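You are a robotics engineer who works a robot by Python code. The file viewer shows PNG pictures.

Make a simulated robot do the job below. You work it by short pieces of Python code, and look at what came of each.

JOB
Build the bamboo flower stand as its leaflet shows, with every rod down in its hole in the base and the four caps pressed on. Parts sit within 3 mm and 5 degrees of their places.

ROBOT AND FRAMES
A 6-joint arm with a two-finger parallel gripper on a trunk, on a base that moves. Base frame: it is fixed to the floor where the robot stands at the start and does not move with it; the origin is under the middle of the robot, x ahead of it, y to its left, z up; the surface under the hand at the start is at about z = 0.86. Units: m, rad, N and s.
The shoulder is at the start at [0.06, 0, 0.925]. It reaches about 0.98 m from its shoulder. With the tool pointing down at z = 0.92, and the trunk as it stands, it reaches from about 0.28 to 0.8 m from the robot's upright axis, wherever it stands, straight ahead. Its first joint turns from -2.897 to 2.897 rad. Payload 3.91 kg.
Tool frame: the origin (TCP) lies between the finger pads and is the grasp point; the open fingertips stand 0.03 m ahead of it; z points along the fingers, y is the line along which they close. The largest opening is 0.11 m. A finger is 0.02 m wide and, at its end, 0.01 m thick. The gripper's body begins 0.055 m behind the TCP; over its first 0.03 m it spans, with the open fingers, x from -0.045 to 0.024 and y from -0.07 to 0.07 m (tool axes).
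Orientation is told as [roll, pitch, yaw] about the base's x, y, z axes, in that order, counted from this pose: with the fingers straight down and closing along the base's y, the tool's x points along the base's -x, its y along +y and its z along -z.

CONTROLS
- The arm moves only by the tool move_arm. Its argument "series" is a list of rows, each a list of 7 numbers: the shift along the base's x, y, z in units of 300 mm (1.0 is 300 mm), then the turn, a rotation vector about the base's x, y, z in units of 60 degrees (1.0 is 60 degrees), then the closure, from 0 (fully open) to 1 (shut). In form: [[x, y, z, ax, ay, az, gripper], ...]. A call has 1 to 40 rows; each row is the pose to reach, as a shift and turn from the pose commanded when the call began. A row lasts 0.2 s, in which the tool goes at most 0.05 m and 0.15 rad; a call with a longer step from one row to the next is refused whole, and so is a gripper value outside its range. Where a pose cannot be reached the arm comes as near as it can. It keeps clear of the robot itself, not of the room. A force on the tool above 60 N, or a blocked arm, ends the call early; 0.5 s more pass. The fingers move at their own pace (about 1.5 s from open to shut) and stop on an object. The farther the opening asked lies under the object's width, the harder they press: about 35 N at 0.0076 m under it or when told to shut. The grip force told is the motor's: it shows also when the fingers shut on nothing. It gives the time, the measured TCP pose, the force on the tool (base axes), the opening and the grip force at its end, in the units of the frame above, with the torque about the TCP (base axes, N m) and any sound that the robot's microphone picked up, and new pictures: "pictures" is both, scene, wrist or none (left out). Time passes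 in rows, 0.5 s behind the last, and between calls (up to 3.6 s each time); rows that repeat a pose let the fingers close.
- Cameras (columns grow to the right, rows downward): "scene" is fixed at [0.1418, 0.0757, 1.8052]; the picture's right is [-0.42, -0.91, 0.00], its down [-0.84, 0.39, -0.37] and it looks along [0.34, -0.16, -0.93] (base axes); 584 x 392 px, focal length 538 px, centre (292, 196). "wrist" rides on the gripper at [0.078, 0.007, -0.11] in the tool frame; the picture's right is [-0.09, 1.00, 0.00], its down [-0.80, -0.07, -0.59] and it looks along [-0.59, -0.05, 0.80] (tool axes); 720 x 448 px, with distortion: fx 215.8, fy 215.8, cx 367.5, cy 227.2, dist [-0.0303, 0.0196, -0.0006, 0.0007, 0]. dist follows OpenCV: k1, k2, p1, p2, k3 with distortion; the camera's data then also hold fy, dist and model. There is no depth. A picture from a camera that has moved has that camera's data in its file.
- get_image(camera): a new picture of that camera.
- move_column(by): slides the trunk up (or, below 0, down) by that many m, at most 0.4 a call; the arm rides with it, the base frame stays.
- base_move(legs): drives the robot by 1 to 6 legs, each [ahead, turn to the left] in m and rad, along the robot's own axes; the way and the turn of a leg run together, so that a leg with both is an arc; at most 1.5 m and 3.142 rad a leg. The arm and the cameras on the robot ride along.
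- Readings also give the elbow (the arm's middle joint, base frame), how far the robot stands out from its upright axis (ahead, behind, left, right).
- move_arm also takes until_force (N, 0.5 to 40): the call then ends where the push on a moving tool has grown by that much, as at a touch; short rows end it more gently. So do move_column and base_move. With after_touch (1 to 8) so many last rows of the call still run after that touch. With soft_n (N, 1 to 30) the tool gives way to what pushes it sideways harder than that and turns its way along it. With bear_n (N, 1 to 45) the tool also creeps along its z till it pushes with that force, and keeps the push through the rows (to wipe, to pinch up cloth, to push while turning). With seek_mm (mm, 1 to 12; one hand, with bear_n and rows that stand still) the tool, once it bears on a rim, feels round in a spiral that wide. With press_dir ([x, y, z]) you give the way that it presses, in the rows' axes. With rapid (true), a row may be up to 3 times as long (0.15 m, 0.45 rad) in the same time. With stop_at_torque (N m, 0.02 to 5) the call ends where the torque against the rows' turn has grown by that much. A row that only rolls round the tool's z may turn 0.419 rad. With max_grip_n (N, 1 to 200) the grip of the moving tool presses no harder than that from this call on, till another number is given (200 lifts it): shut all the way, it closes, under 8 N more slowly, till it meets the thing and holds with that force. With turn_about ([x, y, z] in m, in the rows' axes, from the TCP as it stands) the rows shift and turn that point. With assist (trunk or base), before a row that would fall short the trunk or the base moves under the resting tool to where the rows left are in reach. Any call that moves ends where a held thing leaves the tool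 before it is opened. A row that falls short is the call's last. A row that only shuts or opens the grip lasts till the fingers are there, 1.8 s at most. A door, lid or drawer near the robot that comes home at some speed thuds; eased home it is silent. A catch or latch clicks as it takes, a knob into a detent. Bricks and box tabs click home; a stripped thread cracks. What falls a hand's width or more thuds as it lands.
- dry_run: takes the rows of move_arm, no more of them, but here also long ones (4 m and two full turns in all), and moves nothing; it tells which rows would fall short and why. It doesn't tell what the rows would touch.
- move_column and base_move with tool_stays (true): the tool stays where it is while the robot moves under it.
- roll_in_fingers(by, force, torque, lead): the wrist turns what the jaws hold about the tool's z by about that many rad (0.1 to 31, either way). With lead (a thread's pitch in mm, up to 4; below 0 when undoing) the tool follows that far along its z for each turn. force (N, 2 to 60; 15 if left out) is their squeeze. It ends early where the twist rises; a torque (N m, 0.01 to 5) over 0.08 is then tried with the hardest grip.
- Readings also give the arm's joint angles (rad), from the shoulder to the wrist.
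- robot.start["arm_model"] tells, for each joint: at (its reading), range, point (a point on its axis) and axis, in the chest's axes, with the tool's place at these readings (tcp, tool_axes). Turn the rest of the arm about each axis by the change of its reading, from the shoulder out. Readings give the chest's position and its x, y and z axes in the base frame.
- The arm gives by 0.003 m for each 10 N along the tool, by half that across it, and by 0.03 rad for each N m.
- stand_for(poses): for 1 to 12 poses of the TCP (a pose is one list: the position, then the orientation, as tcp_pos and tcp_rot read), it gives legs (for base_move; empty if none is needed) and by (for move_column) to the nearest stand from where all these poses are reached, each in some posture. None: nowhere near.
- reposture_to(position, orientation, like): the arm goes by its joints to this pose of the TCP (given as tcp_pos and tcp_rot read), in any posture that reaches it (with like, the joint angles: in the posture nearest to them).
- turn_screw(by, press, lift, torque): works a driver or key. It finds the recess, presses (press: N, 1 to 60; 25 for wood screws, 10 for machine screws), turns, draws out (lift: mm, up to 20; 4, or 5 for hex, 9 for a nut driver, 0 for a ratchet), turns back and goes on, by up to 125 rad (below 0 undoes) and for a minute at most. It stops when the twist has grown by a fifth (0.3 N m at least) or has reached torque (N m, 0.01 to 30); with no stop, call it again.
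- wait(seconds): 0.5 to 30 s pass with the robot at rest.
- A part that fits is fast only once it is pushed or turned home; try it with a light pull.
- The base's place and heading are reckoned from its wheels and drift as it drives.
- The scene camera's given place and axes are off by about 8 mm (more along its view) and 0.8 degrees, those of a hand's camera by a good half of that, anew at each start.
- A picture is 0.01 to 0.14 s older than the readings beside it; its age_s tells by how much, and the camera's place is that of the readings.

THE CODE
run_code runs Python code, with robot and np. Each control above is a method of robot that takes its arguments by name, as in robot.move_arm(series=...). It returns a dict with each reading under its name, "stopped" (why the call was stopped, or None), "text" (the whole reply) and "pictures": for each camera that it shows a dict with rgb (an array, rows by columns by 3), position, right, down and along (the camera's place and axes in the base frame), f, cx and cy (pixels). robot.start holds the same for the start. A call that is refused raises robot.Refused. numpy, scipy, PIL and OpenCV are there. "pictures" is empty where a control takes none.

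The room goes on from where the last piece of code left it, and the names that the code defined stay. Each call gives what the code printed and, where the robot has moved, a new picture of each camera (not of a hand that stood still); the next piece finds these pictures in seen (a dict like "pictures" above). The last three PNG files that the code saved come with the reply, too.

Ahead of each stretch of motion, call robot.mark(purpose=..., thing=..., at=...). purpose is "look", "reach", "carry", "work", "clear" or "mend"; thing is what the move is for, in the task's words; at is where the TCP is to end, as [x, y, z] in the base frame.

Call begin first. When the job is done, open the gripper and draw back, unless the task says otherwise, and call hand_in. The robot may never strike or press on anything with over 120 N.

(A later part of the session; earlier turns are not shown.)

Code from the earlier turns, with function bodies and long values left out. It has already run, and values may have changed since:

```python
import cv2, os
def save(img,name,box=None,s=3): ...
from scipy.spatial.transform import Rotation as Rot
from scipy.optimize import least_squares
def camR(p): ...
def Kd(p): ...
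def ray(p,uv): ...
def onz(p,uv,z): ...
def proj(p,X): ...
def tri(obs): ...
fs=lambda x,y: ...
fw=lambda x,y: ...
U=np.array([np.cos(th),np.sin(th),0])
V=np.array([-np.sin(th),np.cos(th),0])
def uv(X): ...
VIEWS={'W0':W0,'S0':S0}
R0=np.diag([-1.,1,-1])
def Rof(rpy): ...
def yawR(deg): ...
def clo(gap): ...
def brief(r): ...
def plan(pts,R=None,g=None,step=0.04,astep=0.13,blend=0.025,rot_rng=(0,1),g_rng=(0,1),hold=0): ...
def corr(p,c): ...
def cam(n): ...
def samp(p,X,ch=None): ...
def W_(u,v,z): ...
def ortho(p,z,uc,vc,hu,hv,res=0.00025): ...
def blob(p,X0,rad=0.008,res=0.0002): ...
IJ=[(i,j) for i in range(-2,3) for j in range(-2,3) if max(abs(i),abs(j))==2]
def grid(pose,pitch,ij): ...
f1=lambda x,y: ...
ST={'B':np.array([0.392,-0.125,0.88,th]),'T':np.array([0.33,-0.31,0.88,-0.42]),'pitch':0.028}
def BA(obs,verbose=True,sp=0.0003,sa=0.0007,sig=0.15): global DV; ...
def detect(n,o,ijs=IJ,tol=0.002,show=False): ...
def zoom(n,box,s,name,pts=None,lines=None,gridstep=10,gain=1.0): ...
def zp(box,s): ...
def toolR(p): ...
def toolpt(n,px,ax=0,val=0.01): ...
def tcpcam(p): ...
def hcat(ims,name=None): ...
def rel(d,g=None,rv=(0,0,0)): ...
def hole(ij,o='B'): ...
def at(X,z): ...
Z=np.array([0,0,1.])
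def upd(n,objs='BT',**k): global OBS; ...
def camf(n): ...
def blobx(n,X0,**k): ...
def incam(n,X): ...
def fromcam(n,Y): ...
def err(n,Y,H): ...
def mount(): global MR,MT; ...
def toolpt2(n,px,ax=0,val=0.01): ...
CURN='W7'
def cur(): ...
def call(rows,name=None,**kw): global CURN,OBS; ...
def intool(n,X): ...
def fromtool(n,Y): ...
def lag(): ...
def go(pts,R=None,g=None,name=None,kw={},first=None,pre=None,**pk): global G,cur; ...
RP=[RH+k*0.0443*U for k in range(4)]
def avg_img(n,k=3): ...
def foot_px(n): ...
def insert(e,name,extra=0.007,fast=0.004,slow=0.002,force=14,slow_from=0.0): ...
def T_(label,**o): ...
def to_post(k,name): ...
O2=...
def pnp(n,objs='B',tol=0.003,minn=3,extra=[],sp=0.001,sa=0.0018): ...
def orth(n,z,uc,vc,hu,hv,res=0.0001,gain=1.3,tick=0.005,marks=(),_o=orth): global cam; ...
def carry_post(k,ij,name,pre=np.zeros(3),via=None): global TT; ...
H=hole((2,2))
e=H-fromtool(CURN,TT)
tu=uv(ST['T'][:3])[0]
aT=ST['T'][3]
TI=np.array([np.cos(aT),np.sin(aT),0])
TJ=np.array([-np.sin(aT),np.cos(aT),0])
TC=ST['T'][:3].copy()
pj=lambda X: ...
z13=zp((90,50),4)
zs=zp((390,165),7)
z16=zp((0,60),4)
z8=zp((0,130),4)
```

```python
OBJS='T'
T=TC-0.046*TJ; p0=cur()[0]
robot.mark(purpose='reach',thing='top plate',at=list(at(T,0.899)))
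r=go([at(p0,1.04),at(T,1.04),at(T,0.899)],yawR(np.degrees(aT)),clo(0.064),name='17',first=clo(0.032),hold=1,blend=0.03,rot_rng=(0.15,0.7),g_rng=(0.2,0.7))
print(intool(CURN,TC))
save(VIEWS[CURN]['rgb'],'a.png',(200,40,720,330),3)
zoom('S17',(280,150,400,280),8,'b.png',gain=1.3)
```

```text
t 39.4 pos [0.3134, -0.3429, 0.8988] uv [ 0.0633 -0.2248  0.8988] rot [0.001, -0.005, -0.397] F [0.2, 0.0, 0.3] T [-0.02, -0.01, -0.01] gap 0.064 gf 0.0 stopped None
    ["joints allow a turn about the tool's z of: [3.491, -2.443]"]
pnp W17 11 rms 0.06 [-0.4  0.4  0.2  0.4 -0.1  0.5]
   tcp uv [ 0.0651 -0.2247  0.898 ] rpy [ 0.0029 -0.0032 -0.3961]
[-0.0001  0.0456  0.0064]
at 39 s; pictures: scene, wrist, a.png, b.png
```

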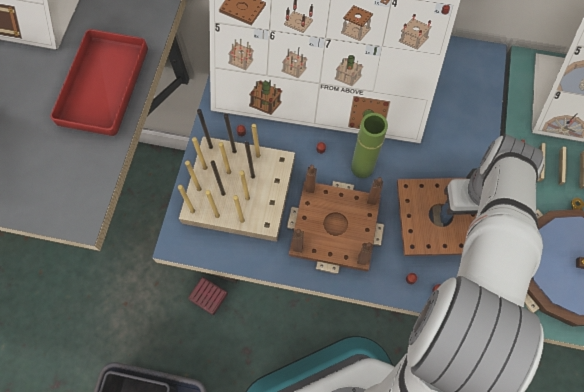

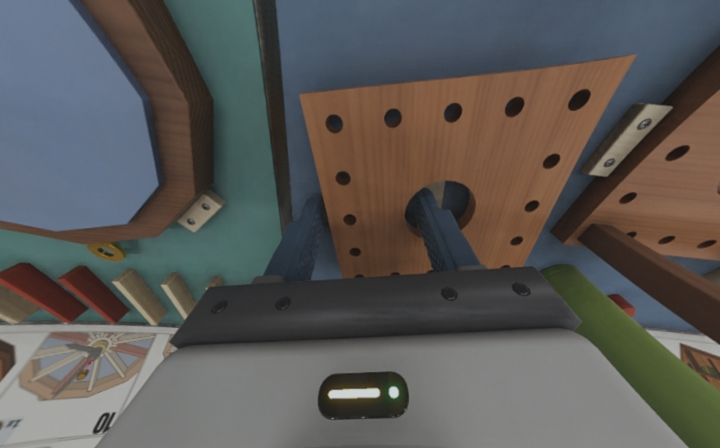

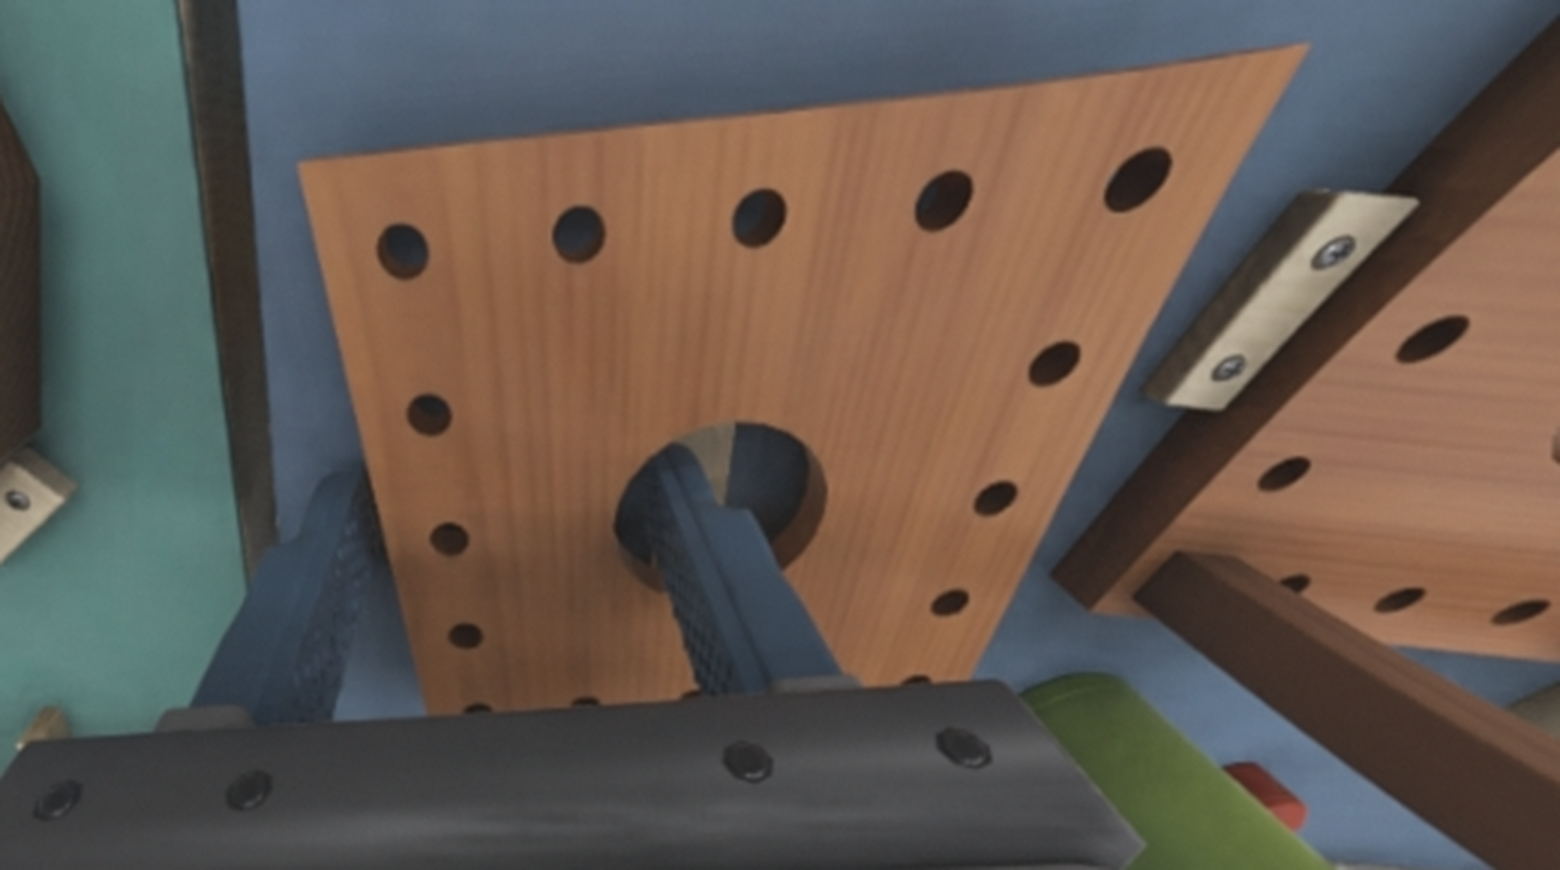

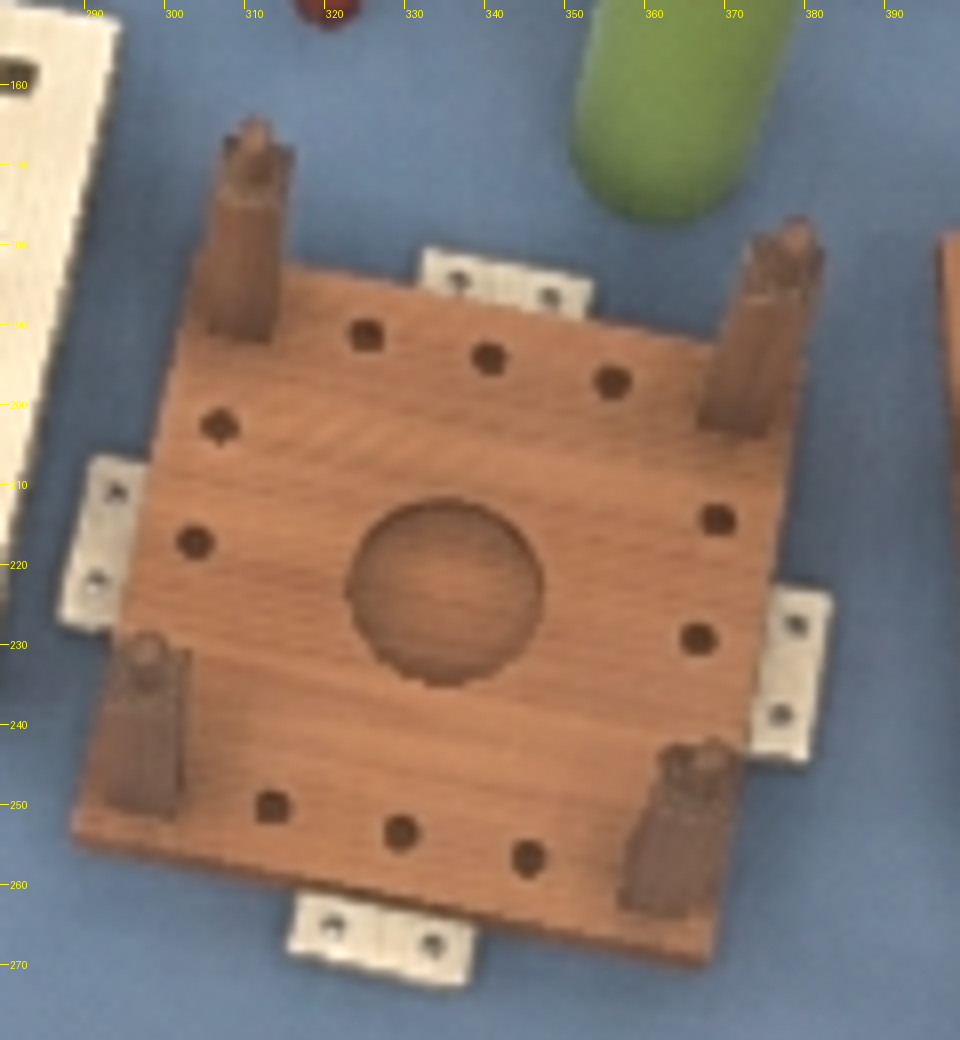

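```python
avg_img('S17',5); avg_img('W17',2)
for n in ['W12','W13','W14','W15','W16']: pnp(n,'B')
def detect(n,o,ijs=IJ,tol=0.002,show=False):
    p=camf(n); out=[]
    for ij in ijs:
        X0=grid(ST[o],ST['pitch'],ij)[0]; 
        if (X0-p['position'])@p['along']<0.03: continue
        q=proj(p,X0)[0]
        if not(14<q[0]<p['rgb'].shape[1]-14 and 14<q[1]<p['rgb'].shape[0]-14): continue
        X,d,c=blob(p,X0)
        ring=samp(p,X+0.0075*np.array([[np.cos(a),np.sin(a),0] for a in np.linspace(0,6.28,16)]))
        ok=np.linalg.norm(X-X0)<tol and c>0.3 and 0.0078<d<0.0108 and (ring[:,0]-ring[:,2]).min()>25 and ring[:,0].min()>0.78*np.median(ring[:,0])
        if show: print(n,o,ij,(uv(X)-uv(X0))[0,:2]*1000,round(d*1000,2),round(c,2),ok)
        if ok: out.append((n,o,ij,proj(p,X)[0]))
    return out
RIJ=[ij for ij in IJ if abs(ij[0])+abs(ij[1])<4]
ST['E']=ST['B'].copy(); ST['F']=ST['B'].copy(); ST['G']=ST['B'].copy()
O3=[o for o in O2 if not(o[3][0]<14)]
for n,o in [('W12','D'),('W13','E'),('W14','E'),('W15','E'),('W16','F'),('W17','G'),('S17','G')]:
    O3+=detect(n,o,RIJ,tol=0.003)+detect(n,'T',tol=0.003)
Bsave=ST['B'].copy(); ST['B']=ST['C'].copy()
BA(O3,sp=0.0005,sa=0.0012,sig=0.1); ST['B']=ST['G'].copy(); print(mount())
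LM={}
for k in range(4):
    o=[]
    for n in ['W4','W9','W10','W12','W13','W15','W16','S17']:
        if n in ['W4'] and k>0 or n in['W9','W10'] and k>1 or n in['W12','W13'] and k>2: continue
        p=camf(n); q=proj(p,RP[k])[0]
        if not(20<q[1]<260 and 20<q[0]<700): continue
        q,dd,cc=blobx(n,RP[k],rad=0.01); o.append((p,q))
    X,res_=tri(o); LM['rack%d'%k]=X; print(k,uv(X),res_)
```

```text
pnp W12 10 rms 0.05 [-0.8 -0.4  0.7  0.4 -2.5  1.3]
pnp W13 10 rms 0.06 [-0.5 -0.8  1.6  0.6 -3.5  4.2]
pnp W14 8 rms 0.05 [-0.9 -0.1  1.3  0.6 -3.2  2.7]
pnp W15 10 rms 0.1 [-0.7  1.2  0.6  1.7 -3.9  3.3]
pnp W16 9 rms 0.07 [ 0.4  0.1  0.7  1.2 -3.2  4.7]
W [-0.0011 -0.0007  0.0008 -0.0033  0.0019  0.003 ] sd [0.001  0.0019 0.0024 0.0004 0.0008 0.001 ]
S [-0.0006 -0.0083 -0.0049 -0.0084 -0.0058 -0.0093]
pitch 0.02897268303906894 3.317114863238074e-05
B [ 0.3975 -0.1229  0.8818 -0.6251] -35.81 uv [0.0045 0.0033 0.8818] sd [0.0009 0.0009 0.0029 0.0012]
C [ 0.3976 -0.1228  0.8818 -0.627 ] -35.92 uv [0.0045 0.0035 0.8818] sd [0.0009 0.0009 0.0029 0.0013]
D [ 0.3978 -0.1229  0.8817 -0.6291] -36.04 uv [0.0047 0.0035 0.8817] sd [0.0009 0.0009 0.0029 0.0013]
E [ 0.3981 -0.123   0.882  -0.625 ] -35.81 uv [0.0049 0.0035 0.882 ] sd [0.0009 0.0009 0.0029 0.0013]
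F [ 0.3981 -0.1229  0.8819 -0.6238] -35.74 uv [0.0049 0.0036 0.8819] sd [0.0009 0.0009 0.0029 0.0014]
G [ 0.3982 -0.1229  0.8817 -0.6236] -35.73 uv [0.005  0.0037 0.8817] sd [0.0009 0.0009 0.0029 0.0013]
T [ 0.3324 -0.3017  0.8919 -0.4006] -22.95 uv [ 0.055  -0.1802  0.8919] sd [0.0009 0.0009 0.0029 0.0012]
{('W0', 'B'): (15, 0.09), ('W0', 'T'): (16, 0.05), ('W1', 'B'): (14, 0.08), ('W1', 'T'): (16, 0.04), ('S0', 'B'): (8, 0.06), ('S0', 'T'): (9, 0.04), ('S1', 'B'): (6, 0.05), ('S1', 'T'): (16, 0.04), ('W2', 'B'): (13, 0.08), ('W2', 'T'): (16, 0.04), ('S2', 'B'): (7, 0.06), ('S2', 'T'): (16, 0.04), ('W4', 'B'): (9, 0.1), ('W4', 'T'): (9, 0.06), ('W3', 'B'): (15, 0.07), ('W3', 'T'): (16, 0.05), ('W5', 'B'): (9, 0.08), ('W5', 'T'): (2, 0.04), ('W6', 'B'): (10, 0.08), ('W6', 'T'): (8, 0.05), ('W8', 'C'): (15, 0.07), ('W8', 'T'): (14, 0.06), ('W9', 'C'): (8, 0.08), ('W9', 'T'): (10, 0.05), ('W10', 'D'): (9, 0.1), ('W10', 'T'): (9, 0.05), ('W11', 'D'): (13, 0.07), ('W11', 'T'): (9, 0.04), ('W12', 'D'): (9, 0.06), ('W12', 'T'): (16, 0.05), ('W13', 'E'): (9, 0.07), ('W13', 'T'): (16, 0.05), ('W14', 'E'): (7, 0.05), ('W14', 'T'): (6, 0.05), ('W15', 'E'): (10, 0.09), ('W15', 'T'): (13, 0.04), ('W16', 'F'): (9, 0.07), ('W16', 'T'): (12, 0.05), ('W17', 'G'): (4, 0.05), ('W17', 'T'): (11, 0.06), ('S17', 'G'): (10, 0.07), ('S17', 'T'): (9, 0.04)}
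view shifts mm/mrad {'W0': [0.1, -0.2, 0.3, 0.8, 1.2, 0.5], 'W1': [-0.3, 0.2, -0.7, 0.3, 0.6, -0.1], 'W10': [1.0, 0.1, -0.1, -0.6, 2.1, -1.5], 'W11': [0.6, 0.2, -0.6, 1.3, 0.4, 0.3], 'W12': [-0.3, -0.2, 0.1, 0.9, -1.3, 0.2], 'W13': [-0.0, -0.3, 0.8, 0.1, -0.5, 0.2], 'W14': [-0.4, -0.4, 0.2, 0.2, 0.1, -1.2], 'W15': [-0.3, 1.3, -0.2, 1.8, -1.0, -0.3], 'W16': [0.7, -0.1, -0.3, 0.4, 0.7, 0.0], 'W17': [-0.1, 0.2, -0.1, 0.2, -0.5, 0.3], 'W2': [-0.4, 0.5, -0.6, -0.7, 0.1, 1.9], 'W3': [-0.1, 0.2, 0.3, -1.5, -1.3, 0.9], 'W4': [1.0, -0.5, 0.2, -0.4, -0.2, 0.1], 'W5': [-0.7, 0.1, -0.5, -1.9, -0.5, -0.5], 'W6': [-0.2, -0.4, 1.6, -3.5, -0.1, -0.4], 'W8': [-0.6, -0.3, 0.1, 0.8, -1.2, -0.5], 'W9': [0.3, 0.0, 0.2, 0.3, 1.8, 0.3]}
(array([ 0.0787,  0.0061, -0.1097]), array([0.0007, 0.0005, 0.0005]), np.float64(-0.0008070471102628769))
0 [[-0.0254  0.1245  0.8934]] [0.0001, 0.0002, 0.0002, 0.0001, 0.0, 0.0002]
1 [[0.0185 0.1245 0.8934]] [0.0001, 0.0003, 0.0002, 0.0002, 0.0002, 0.0001, 0.0002]
2 [[0.0626 0.1245 0.8934]] [0.0003, 0.0001, 0.0002, 0.0001, 0.0001]
3 [[0.1065 0.1244 0.894 ]] [0.0001, 0.0001, 0.0]
at 39 s; pictures: none, as the robot has not moved
```

```python
RZ=0.8934
for k in range(4): LM['rack%d'%k][2]=RZ
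def lm_obs(n):
    out=[]; p=camf(n)
    for k,X0 in LM.items():
        q=proj(p,X0)[0]
        if not(20<q[1]<255 and 20<q[0]<700): continue
        X,d,c=blob(p,X0,rad=0.0095)
        ring=samp(p,X+0.009*np.array([[np.cos(a),np.sin(a),0] for a in np.linspace(0,6.28,16)]))
        if np.linalg.norm(X-X0)<0.003 and 0.009<d<0.012 and ring[:,2].min()>0.75*np.median(ring[:,2]) and np.median(ring[:,2]/ring[:,0])>0.68: out.append((X0,proj(p,X)[0]))
    return out
OBJS=''
PT=intool(CURN,ST['T'][:3]); aB=ST['B'][3]; BC=ST['B'][:3].copy(); p0=cur()[0]
Ry=yawR(np.degrees(aB)); T=at(BC-(Ry.as_matrix()@R0)@np.array([0,0.046,0]),1.010)
robot.mark(purpose='carry',thing='top plate',at=list(at(T,0.978)))
r=go([p0+0.04*Z,W_(0.008,-0.215,1.027),at(T,1.027),T],Ry,name='18',first=1,hold=2,blend=0.025,rot_rng=(0.1,0.45),step=0.033)
save(VIEWS[CURN]['rgb'],'a.png',(200,0,720,330),3)
```

```text
t 43.5 pos [0.3726, -0.1591, 1.0123] uv [ 0.0051 -0.0407  1.0123] rot [-0.002, 0.002, -0.618] F [-0.1, -0.1, -1.3] T [-0.03, 0.01, 0.0] gap 0.0486 gf 34.8 stopped None
    ['mean force: [-0.22, 0.25, -0.92]', "joints allow a turn about the tool's z of: [2.793, -3.142]"]
pnp: too few 0
   tcp uv [ 0.0052 -0.0422  1.0108] rpy [-0.0024  0.0048 -0.6189]
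at 43 s; pictures: scene, wrist, a.png
```

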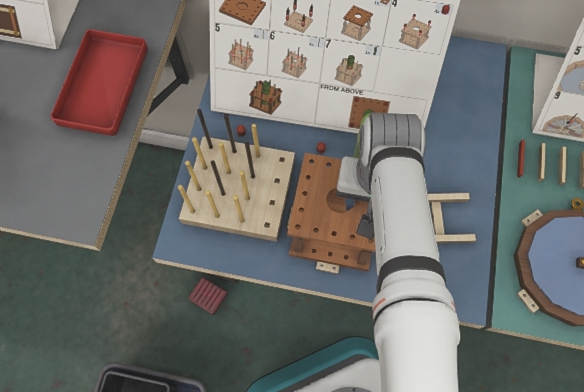

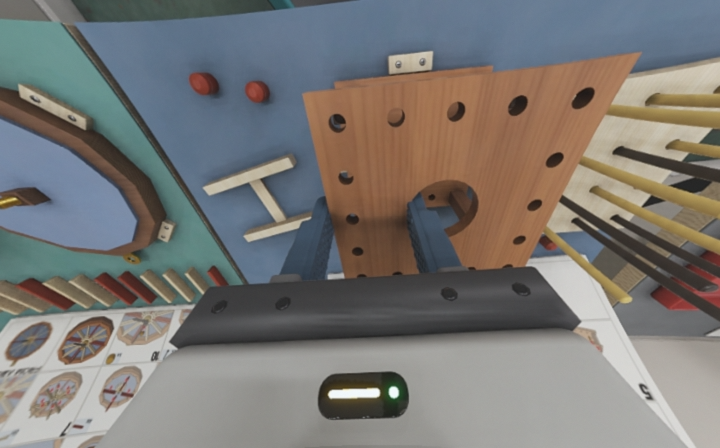

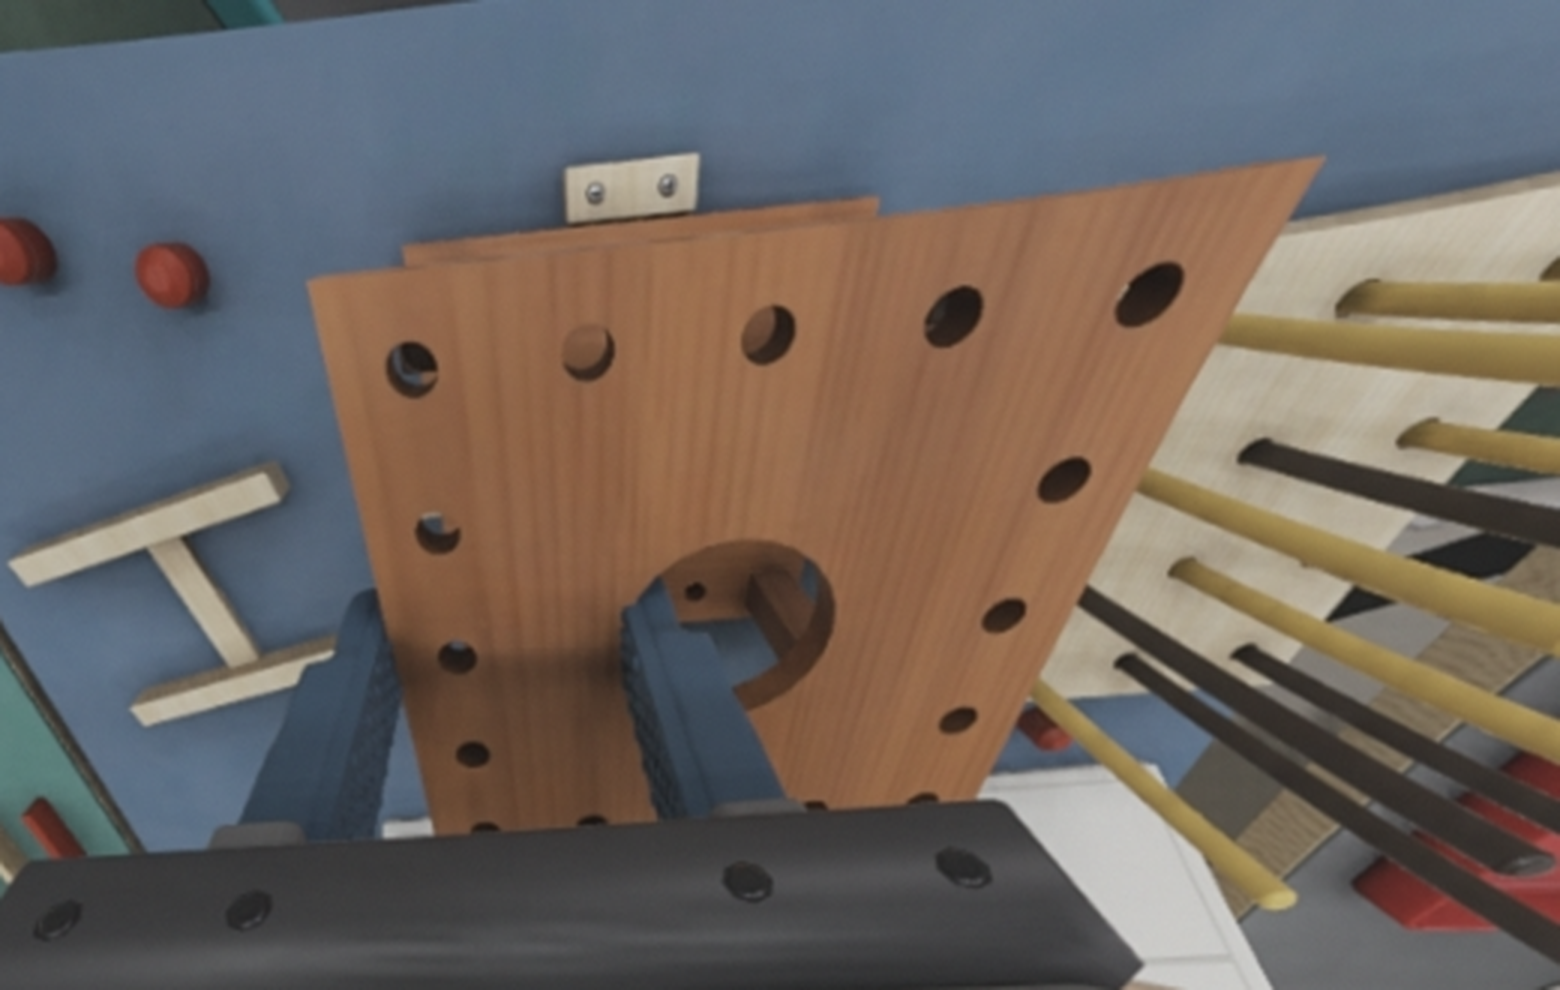

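```python
avg_img('W18',4); avg_img('S18',5)
def patch(n,X,h,res=0.0002,p=None):
    p=p or camf(n); g=np.arange(-h,h+1e-9,res); a,b=np.meshgrid(g,g,indexing='ij')
    return samp(p,(X+a[...,None]*U+b[...,None]*V).reshape(-1,3)).reshape(len(g),len(g),3).astype(np.float32)
def match(nref,n,X,h,srch=0.003,res=0.0002,Xref=None,p=None):
    A=patch(nref,X if Xref is None else Xref,h,res); B=patch(n,X,h+srch,res,p)
    c=cv2.matchTemplate(B,A,cv2.TM_CCOEFF_NORMED); i,j=np.unravel_index(c.argmax(),c.shape)
    if min(i,j)==0 or i==c.shape[0]-1 or j==c.shape[1]-1: return X,0
    di=0.5*(c[i-1,j]-c[i+1,j])/(c[i-1,j]-2*c[i,j]+c[i+1,j]); dj=0.5*(c[i,j-1]-c[i,j+1])/(c[i,j-1]-2*c[i,j]+c[i,j+1])
    return X+U*((i+di)*res-srch)+V*((j+dj)*res-srch),float(c[i,j])
def landmark(nref,px,z,h,views,lab):
    X=onz(camf(nref),px,z)[0]
    for it in range(3):
        o=[(camf(nref),px)];cs=[]
        for n in views:
            Y,c=match(nref,n,X,h,0.004); cs.append(round(c,2))
            if c>0.8: o.append((camf(n),proj(camf(n),Y)[0]))
        X,rs=tri(o)
    print(lab,uv(X)[0],cs,rs); return X
PL={}
PL['cleatNR']=('W4',landmark('W4',(414.3,135.7),0.876,0.008,['W1','W2','W3','W5','W6','W8','W9','W10'],'cleat R'),0.008)
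PL['cleatNL']=('W4',landmark('W4',(437,134),0.876,0.008,['W1','W2','W3','W5','W6','W8','W9','W10'],'cleat L'),0.008)
hcat([zoom('W18',(180,55,280,115),6,None,gain=1.5),zoom('W4',(210,130,310,190),6,None,gain=1.5)],'a.png')
hcat([zoom('W18',(320,40,510,140),8,None,gain=1.3)],'b.png')
zoom('S18',(280,145,390,280),8,'c.png',gain=1.3)
```

```text
cleat R [-0.075  -0.0076  0.8736] [0.98, 0.98, 0.97, 0.99, 0.99, 0.91, 0.99, 0.99] [0.0002, 0.0001, 0.0001, 0.0, 0.0001, 0.0003, 0.0001, 0.0002, 0.0001]
cleat L [-0.0746  0.0151  0.8734] [0.96, 0.97, 0.97, 0.98, 0.99, 0.88, 0.98, 0.99] [0.0001, 0.0001, 0.0001, 0.0001, 0.0001, 0.0002, 0.0001, 0.0001, 0.0002]
at 43 s; pictures: a.png, b.png, c.png
```

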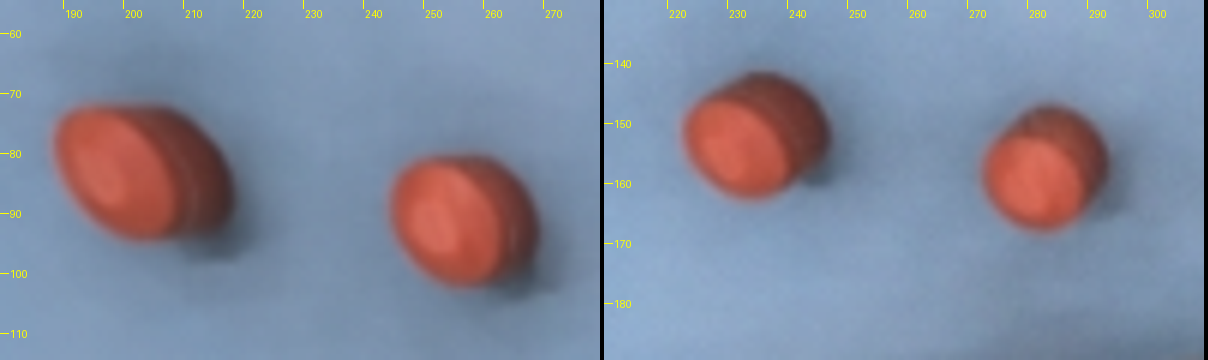

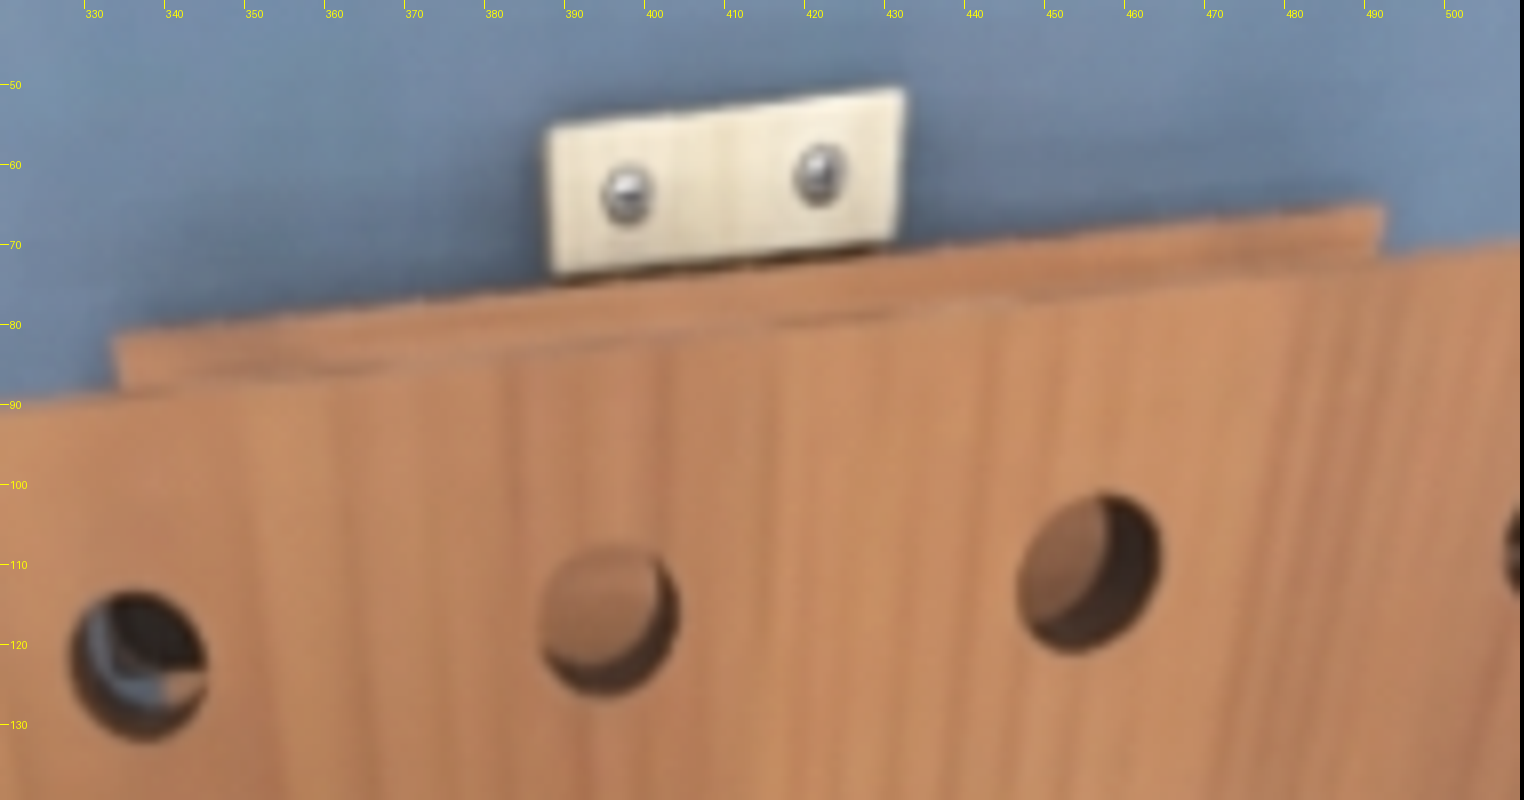

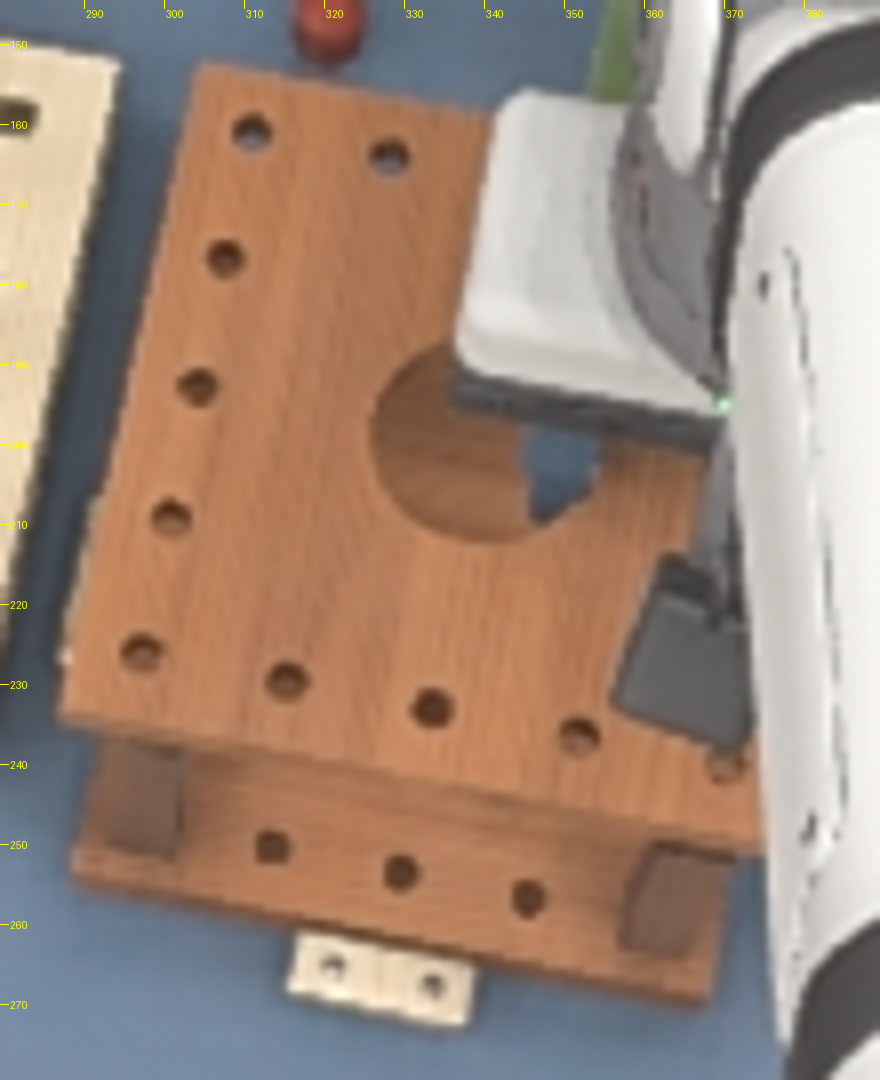

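```python
PL['capA']=('W4',landmark('W4',(281,159.5),0.886,0.009,['W5','W6','W9','W10','W1'],'cap A'),0.009)
PL['capB']=('W4',landmark('W4',(231,154),0.886,0.009,['W5','W6','W9','W10','W1'],'cap B'),0.009)
PL['nb']=('W13',landmark('W13',(113,219),0.885,0.014,['W12','W17','W4','W5','W9'],'neighbour cleat'),0.014)
def edge_obs(p,X,N,rng=0.0015,res=0.0001,minc=12):
    """nearest strong colour edge along N through each X"""
    s=np.arange(-rng,rng+1e-9,res); P=X[:,None,:]+s[None,:,None]*N[:,None,:]
    I=samp(p,P.reshape(-1,3)).reshape(len(X),len(s),3)
    g=np.linalg.norm(I[:,2:]-I[:,:-2],axis=2); k=g.argmax(1); ok=(k>0)&(k<g.shape[1]-1); k=np.clip(k,1,g.shape[1]-2); i=np.arange(len(X))
    den=g[i,k-1]-2*g[i,k]+g[i,k+1]; t=s[1:-1][k]+res*np.clip(0.5*(g[i,k-1]-g[i,k+1])/np.where(den==0,-1,den),-1,1)
    ok&=np.linalg.norm(I[:,0]-I[:,-1],axis=1)>minc
    q=proj(p,X+t[:,None]*N); Tn=np.cross(N,Z); tq=proj(p,X+t[:,None]*N+0.0002*Tn)-q; nq=np.c_[tq[:,1],-tq[:,0]]; nq/=np.linalg.norm(nq,axis=1)[:,None]
    return q,nq,ok
def circ(ijs,r,n=20):
    a=np.arange(n)*2*np.pi/n; N=np.c_[np.cos(a),np.sin(a),0*a]
    return np.concatenate([np.r_[np.array(ij)*ST['pitch'],0]+r*N for ij in ijs]),np.tile(N,(len(ijs),1))
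def side(ax,sg,t0,t1,half,n=20):
    t=np.linspace(t0,t1,n); X=np.zeros((n,3));N=np.zeros((n,3)); X[:,ax]=sg*half; X[:,1-ax]=t; N[:,ax]=sg; return X,N
def place(x,Xl): return Rot.from_euler('xyz',x[3:6]).apply(Xl)+x[:3]
def fit_plate(n,x0,ijs,sides=(),rng=(0.003,0.0015,0.001),p=None,r0=0.0043):
    p=p or camf(n); x=np.r_[x0[:6],r0,0.0722]
    def model(x):
        L=[circ(ijs,x[6])]+[side(*s,x[7]) for s in sides]
        return np.concatenate([l[0] for l in L]),np.concatenate([l[1] for l in L])
    for rg in rng:
        Xl,Nl=model(x); q,nq,ok=edge_obs(p,place(x,Xl),Rot.from_euler('xyz',x[3:6]).apply(Nl),rg)
        f=lambda y:np.r_[(((proj(p,place(y,model(y)[0]))-q)*nq).sum(1))[ok]/0.2,(y[7]-0.0722)/0.0003,(y[:6]-x0[:6])/np.array([.005]*3+[.03]*3)]
        s=least_squares(f,x,x_scale=1e-3,loss='cauchy',f_scale=1.0); x=s.x
    print('plate',n,'uv',uv(x[:3])[0],'rpy',x[3:6],'r',x[6].round(4),'half',x[7].round(4),'n',ok.sum(),'med',np.median(np.abs(f(x)[:-7])).round(2)*0.2)
    return x
def patch_obs(n,keys=None):
    out=[]
    for k,(nr,X,h) in PL.items():
        if keys and k not in keys: continue
        q=proj(camf(n),X)[0]
        if not(20<q[0]<700 and 15<q[1]<300): continue
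        Y,c=match(nr,n,X,h)
        if c>0.88: out.append((X,proj(camf(n),Y)[0]))
        print('  ',k,round(c,2),((uv(Y)-uv(X))[0,:2]*1000).round(2))
    return out
VIS=[(-2,j) for j in range(-2,3)]+[(i,j) for i in (-1,0,1) for j in (-2,2)]
SIDES=[(1,1,-0.068,0.045),(1,-1,-0.068,-0.02),(0,-1,0.045,0.068),(0,-1,-0.070,-0.062)]
def plate_state(n,x0=None):
    DV[n]=np.zeros(6); ex=patch_obs(n); pnp(n,'',extra=ex)
    if x0 is None:
        P,R=tcpcam(camf(n)); x0=np.r_[fromtool(n,PT),R.as_euler('xyz')]
    x=fit_plate(n,x0,VIS,SIDES)
    for ij in [(-2,-2),(-2,2),(2,-2),(2,2)]:
        h=place(x,np.r_[np.array(ij)*ST['pitch'],-0.01]); e=at(hole(ij),0.987)-h; print(ij,'pin - hole mm',(np.array([e@U,e@V,e[2]])*1000).round(2))
    return x
PT=np.array([0,0.0475,0.0064])
x=plate_state('W18')
xs=fit_plate('S18',x[:6],[(i,2) for i in range(-2,3)]+[(2,1),(-2,1),(-2,0),(-2,-1)],[(1,1,-0.04,0.068)],rng=(0.003,0.002))
```

```text
cap A [-0.0666 -0.1446  0.8816] [0.99, 0.99, 0.95, 0.94, 0.91] [0.0006, 0.0002, 0.0001, 0.0002, 0.0003, 0.0004]
cap B [-0.0775 -0.1932  0.882 ] [0.99, 0.99, 0.97, 0.96, 0.95] [0.0005, 0.0002, 0.0001, 0.0001, 0.0003, 0.0004]
neighbour cleat [ 0.0873 -0.3482  0.8738] [0.99, 0.93, 0.97, 0.96, 0.98] [0.0002, 0.0001, 0.0002, 0.0001, 0.0003, 0.0]
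   cleatNR 0.96 [ 0.56 -0.17]
   cleatNL 0.97 [ 0.44 -0.07]
   capA 0.89 [ 1.29 -0.16]
   capB 0.91 [ 1.49 -0.18]
   nb 0.98 [0.43 0.58]
pnp W18 5 rms 0.3 [ 0.1 -0.6 -0.5 -0.1 -1.8  1.8]
plate W18 uv [0.0045 0.005  1.004 ] rpy [-0.0049  0.0096 -0.6225] r 0.0043 half 0.0723 n 294 med 0.11599999999999999
(-2, -2) pin - hole mm [ 0.51 -1.24 -7.86]
(-2, 2) pin - hole mm [ 0.65 -1.24 -7.29]
(2, -2) pin - hole mm [ 0.52 -1.37 -6.74]
(2, 2) pin - hole mm [ 0.65 -1.36 -6.17]
plate S18 uv [0.0039 0.0054 1.0054] rpy [-0.0096  0.0123 -0.6216] r 0.0041 half 0.0721 n 198 med 0.084
at 43 s; pictures: none, as the robot has not moved
```

```python
def base_x(): return np.r_[ST['B'][:3],0,0,ST['B'][3]]
SVIS=[(i,2) for i in range(-2,3)]+[(2,1),(-2,1),(-2,0),(-2,-1)]
def joint(n,x0=None,bs=[(0,-1,-0.068,-0.025),(0,-1,0.03,0.068),(1,1,-0.0705,-0.067,),(1,-1,-0.0705,-0.067)],svis=SVIS,vis=VIS):
    w,s='W'+n,'S'+n; DV[w]=np.zeros(6); ex=patch_obs(w,['cleatNR','cleatNL','nb']); pnp(w,'',extra=ex,minn=2)
    if x0 is None:
        P,R=tcpcam(camf(w)); x0=np.r_[fromtool(w,PT),R.as_euler('xyz')]
    x=fit_plate(w,x0,vis,SIDES)[:6]; y=np.r_[x,DV[w],0.0043,0.0041]; p0=cam(w); ps=cam(s)
    BX=[side(*b,0.0722,10 if b[0]==0 else 3) for b in bs]; BXl=np.concatenate([b[0] for b in BX]); BN=np.concatenate([b[1] for b in BX]); bx=base_x()
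    def mw(y):
        L=[circ(vis,y[12])]+[side(*t,0.0723) for t in SIDES]; return np.concatenate([l[0] for l in L]),np.concatenate([l[1] for l in L])
    for it in range(2):
        p=corr(p0,y[6:12]); Rp=Rot.from_euler('xyz',y[3:6])
        A=edge_obs(p,place(y,mw(y)[0]),Rp.apply(mw(y)[1]),0.001); B=edge_obs(p,place(bx,BXl),Rot.from_euler('xyz',bx[3:]).apply(BN),0.0018)
        Xs,Ns=circ(svis,y[13]); C=edge_obs(ps,place(y,Xs),Rp.apply(Ns),0.002)
        def f(y):
            p=corr(p0,y[6:12]); e=lambda p,X,O:((proj(p,X)-O[0])*O[1]).sum(1)[O[2]]
            return np.r_[e(p,place(y,mw(y)[0]),A)/0.25,e(p,place(bx,BXl),B)/0.35,e(ps,place(y,circ(svis,y[13])[0]),C)/0.4,
                np.concatenate([(proj(p,X)[0]-q)/0.15 for X,q in ex]),y[6:9]/0.0006,y[9:12]/0.0012]
        y=least_squares(f,y,x_scale=1e-3,loss='soft_l1').x
    DV[w]=y[6:12]; print('joint uv',uv(y[:3])[0],'rpy',y[3:6],'dv',(y[6:12]*1000).round(1),'base edge res',(((proj(corr(p0,y[6:12]),place(bx,BXl))-B[0])*B[1]).sum(1)).round(1))
    E=[]
    for ij in [(-2,-2),(-2,2),(2,-2),(2,2)]:
        h=place(y,np.r_[np.array(ij)*ST['pitch'],-0.01]); e=at(hole(ij),0.987)-h; E.append(e); print(ij,'pin - hole mm',(np.array([e@U,e@V,e[2]])*1000).round(2))
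    return y,np.array(E)
y,E=joint('18'); print(intool('W18',y[:3]))
# where the pins' tops show in the last free scene picture
hcat([orth('S17',0.987,*uv(hole(ij))[0,:2],0.014,0.014,marks=[(*uv(hole(ij))[0,:2],0.0039)],gain=1.5) for ij in [(-2,-2),(-2,2),(2,-2),(2,2)]]+[orth('W18',0.987,*uv(hole((-2,-2)))[0,:2],0.014,0.014,marks=[(*uv(hole((-2,-2)))[0,:2],0.0039)],gain=2.5)],'a.png')
hcat([orth(n,0.987,*uv(hole(ij))[0,:2],0.014,0.014,marks=[(*uv(hole(ij))[0,:2],0.0039)],gain=1.8) for n,ij in [('W9',(-2,-2)),('W10',(-2,-2)),('W15',(2,-2)),('W16',(2,-2)),('W16',(2,2))]],'b.png')
```

```text
cleatNR 0.96 [ 0.56 -0.17]
   cleatNL 0.97 [ 0.44 -0.07]
   nb 0.98 [0.43 0.58]
pnp W18 3 rms 0.06 [ 0.2 -0.3 -0.5  0.  -0.9  0.2]
plate W18 uv [0.0047 0.0052 1.0042] rpy [-0.0051  0.0097 -0.6206] r 0.0043 half 0.0723 n 294 med 0.11599999999999999
joint uv [0.0044 0.0054 1.004 ] rpy [-0.0065  0.0083 -0.6205] dv [ 0.4 -0.6 -0.5 -0.4 -1.1 -0.6] base edge res [-0.1  0.1  0.1  0.   0.3  0.1 -0.1  0.2 -0.1  0.3 -0.2  0.2 -0.1 -0.  -0.  -0.1  0.1  0.1  0.7  0.1  0.3  0.1  0.   0.2  0.6  0.6]
(-2, -2) pin - hole mm [ 0.46 -1.44 -7.86]
(-2, 2) pin - hole mm [ 0.83 -1.44 -7.1 ]
(2, -2) pin - hole mm [ 0.46 -1.8  -6.89]
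(2, 2) pin - hole mm [ 0.83 -1.8  -6.14]
[0.0001 0.0473 0.0067]
at 43 s; pictures: a.png, b.png
```

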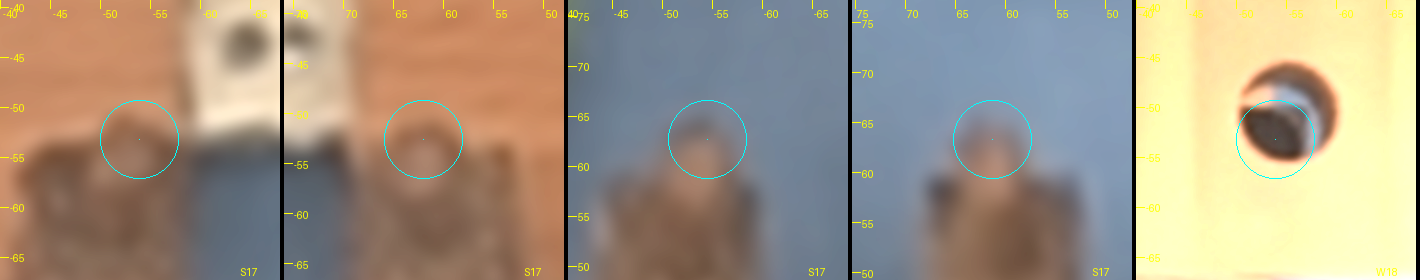

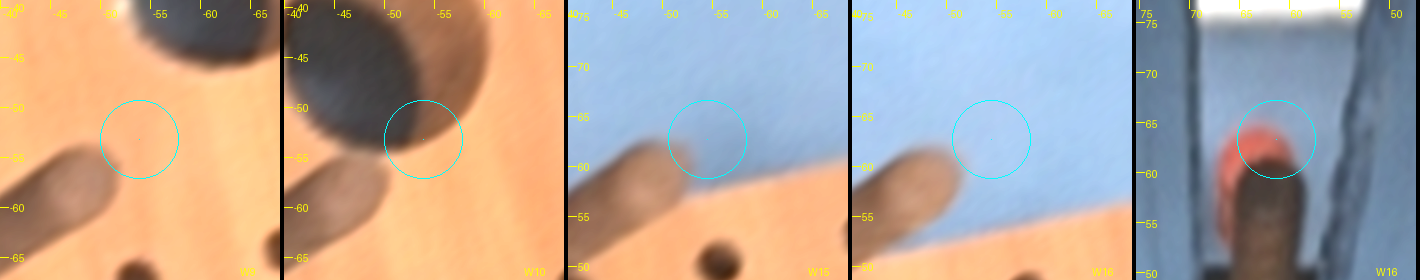

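```python
ZP=0.9813
hcat([orth('S17',ZP,*uv(hole(ij))[0,:2],0.014,0.014,marks=[(*uv(hole(ij))[0,:2],0.0036)],gain=1.5) for ij in [(-2,-2),(-2,2),(2,-2),(2,2)]]+[orth('W18',ZP,*uv(hole((-2,-2)))[0,:2],0.014,0.014,marks=[(*uv(hole((-2,-2)))[0,:2],0.0036)],gain=2.)],'a.png')
hcat([orth(n,ZP,*uv(hole(ij))[0,:2],0.014,0.014,marks=[(*uv(hole(ij))[0,:2],0.0036)],gain=1.8) for n,ij in [('W9',(-2,-2)),('W10',(-2,-2)),('W15',(2,-2)),('W16',(2,-2)),('W16',(2,2))]],'b.png')
```

```text
at 43 s; pictures: a.png, b.png
```

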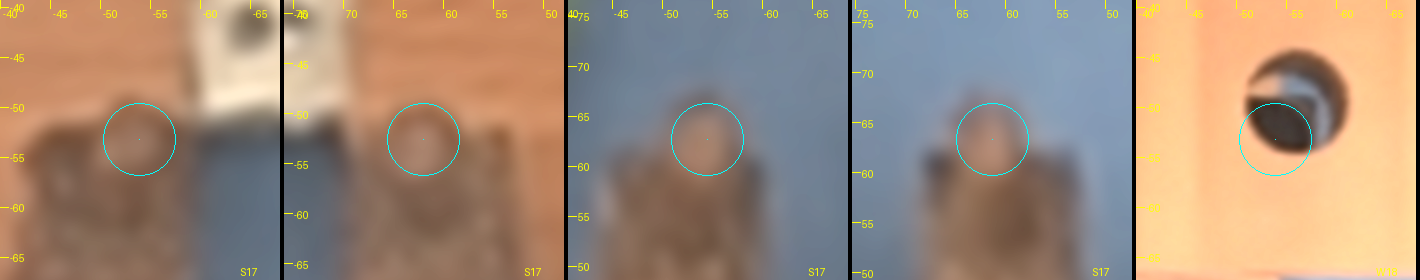

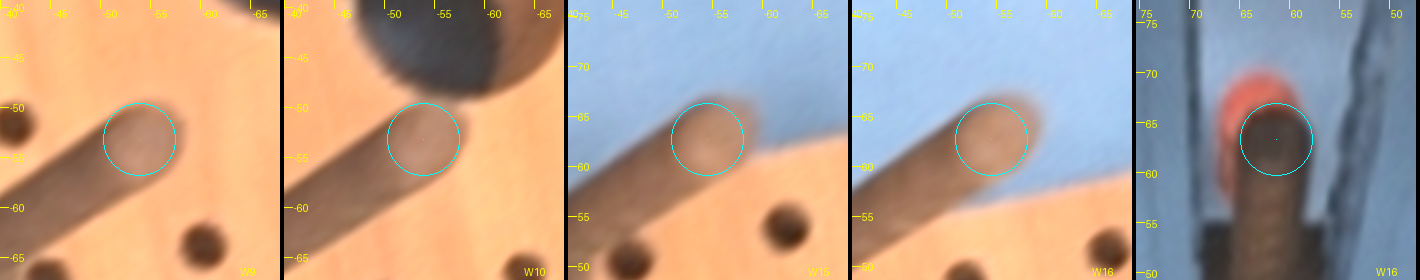

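```python
ZP=0.9822
def plate_corr(y,ztop,k=1.0):
    Rp=Rot.from_euler('xyz',y[3:6]); dR=Rot.from_rotvec(k*(yawR(np.degrees(ST['B'][3]))*Rp.inv()).as_rotvec()); P=cur()[0]
    cb=place(y,np.array([0,0,-0.01]))
    Pn=at(ST['B'],ztop-0.01)+dR.apply(P-cb); return Pn-P,dR.as_rotvec()
d,rv=plate_corr(y,ZP+0.0125,0.8); print(d,rv)
lat=at(d,0)
r=call([rel(lat*0.7+0.3*d[2]*Z,rv=rv*0.7),rel(lat+0.75*d[2]*Z,rv=rv),rel(d,rv=rv),rel(d,rv=rv)],'19')
avg_img('W19',3); avg_img('S19',4)
y,E=joint('19')
zoom('W19',(300,40,620,200),5,'a.png',gain=1.4)
```

```text
[-0.0007 -0.0016 -0.0095] [ 0.0003 -0.0085 -0.0025]
t 44.6 pos [0.37, -0.1602, 1.0008] uv [ 0.0036 -0.0431  1.0008] rot [0.003, -0.008, -0.625] F [-0.3, 0.8, -0.4] T [-0.01, 0.05, -0.01] gap 0.0486 gf 34.7 stopped None
    ["joints allow a turn about the tool's z of: [2.793, -3.142]"]
pnp: too few 0
   tcp uv [ 0.0042 -0.044   1.0008] rpy [ 0.0045 -0.0076 -0.6235]
   cleatNR 0.96 [-0.09 -0.49]
   cleatNL 0.96 [-0.26 -0.37]
   nb 0.98 [-0.85  1.76]
pnp W19 3 rms 0.09 [ 0.6  0.4 -0.8 -0.9 -1.5  0. ]
plate W19 uv [0.0045 0.0036 0.9952] rpy [ 0.0013 -0.0037 -0.6255] r 0.0043 half 0.0723 n 296 med 0.11000000000000001
joint uv [0.0043 0.0038 0.9951] rpy [ 0.0004 -0.0052 -0.6256] dv [ 0.7  0.2 -0.8 -1.4 -1.6 -0.4] base edge res [ 0.1 -0.1  0.   0.  -0.2  0.4  0.1  0.  -0.  -0.1 -0.1  0.4  0.2  0.5 -0.  -0.1 -0.5  0.   0.5  0.2  0.3  0.1  0.3  0.4  0.6  0.5]
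(-2, -2) pin - hole mm [ 0.72 -0.19  2.21]
(-2, 2) pin - hole mm [ 0.49 -0.19  2.17]
(2, -2) pin - hole mm [0.72 0.04 1.61]
(2, 2) pin - hole mm [0.49 0.04 1.57]
at 45 s; pictures: scene, wrist, a.png
```

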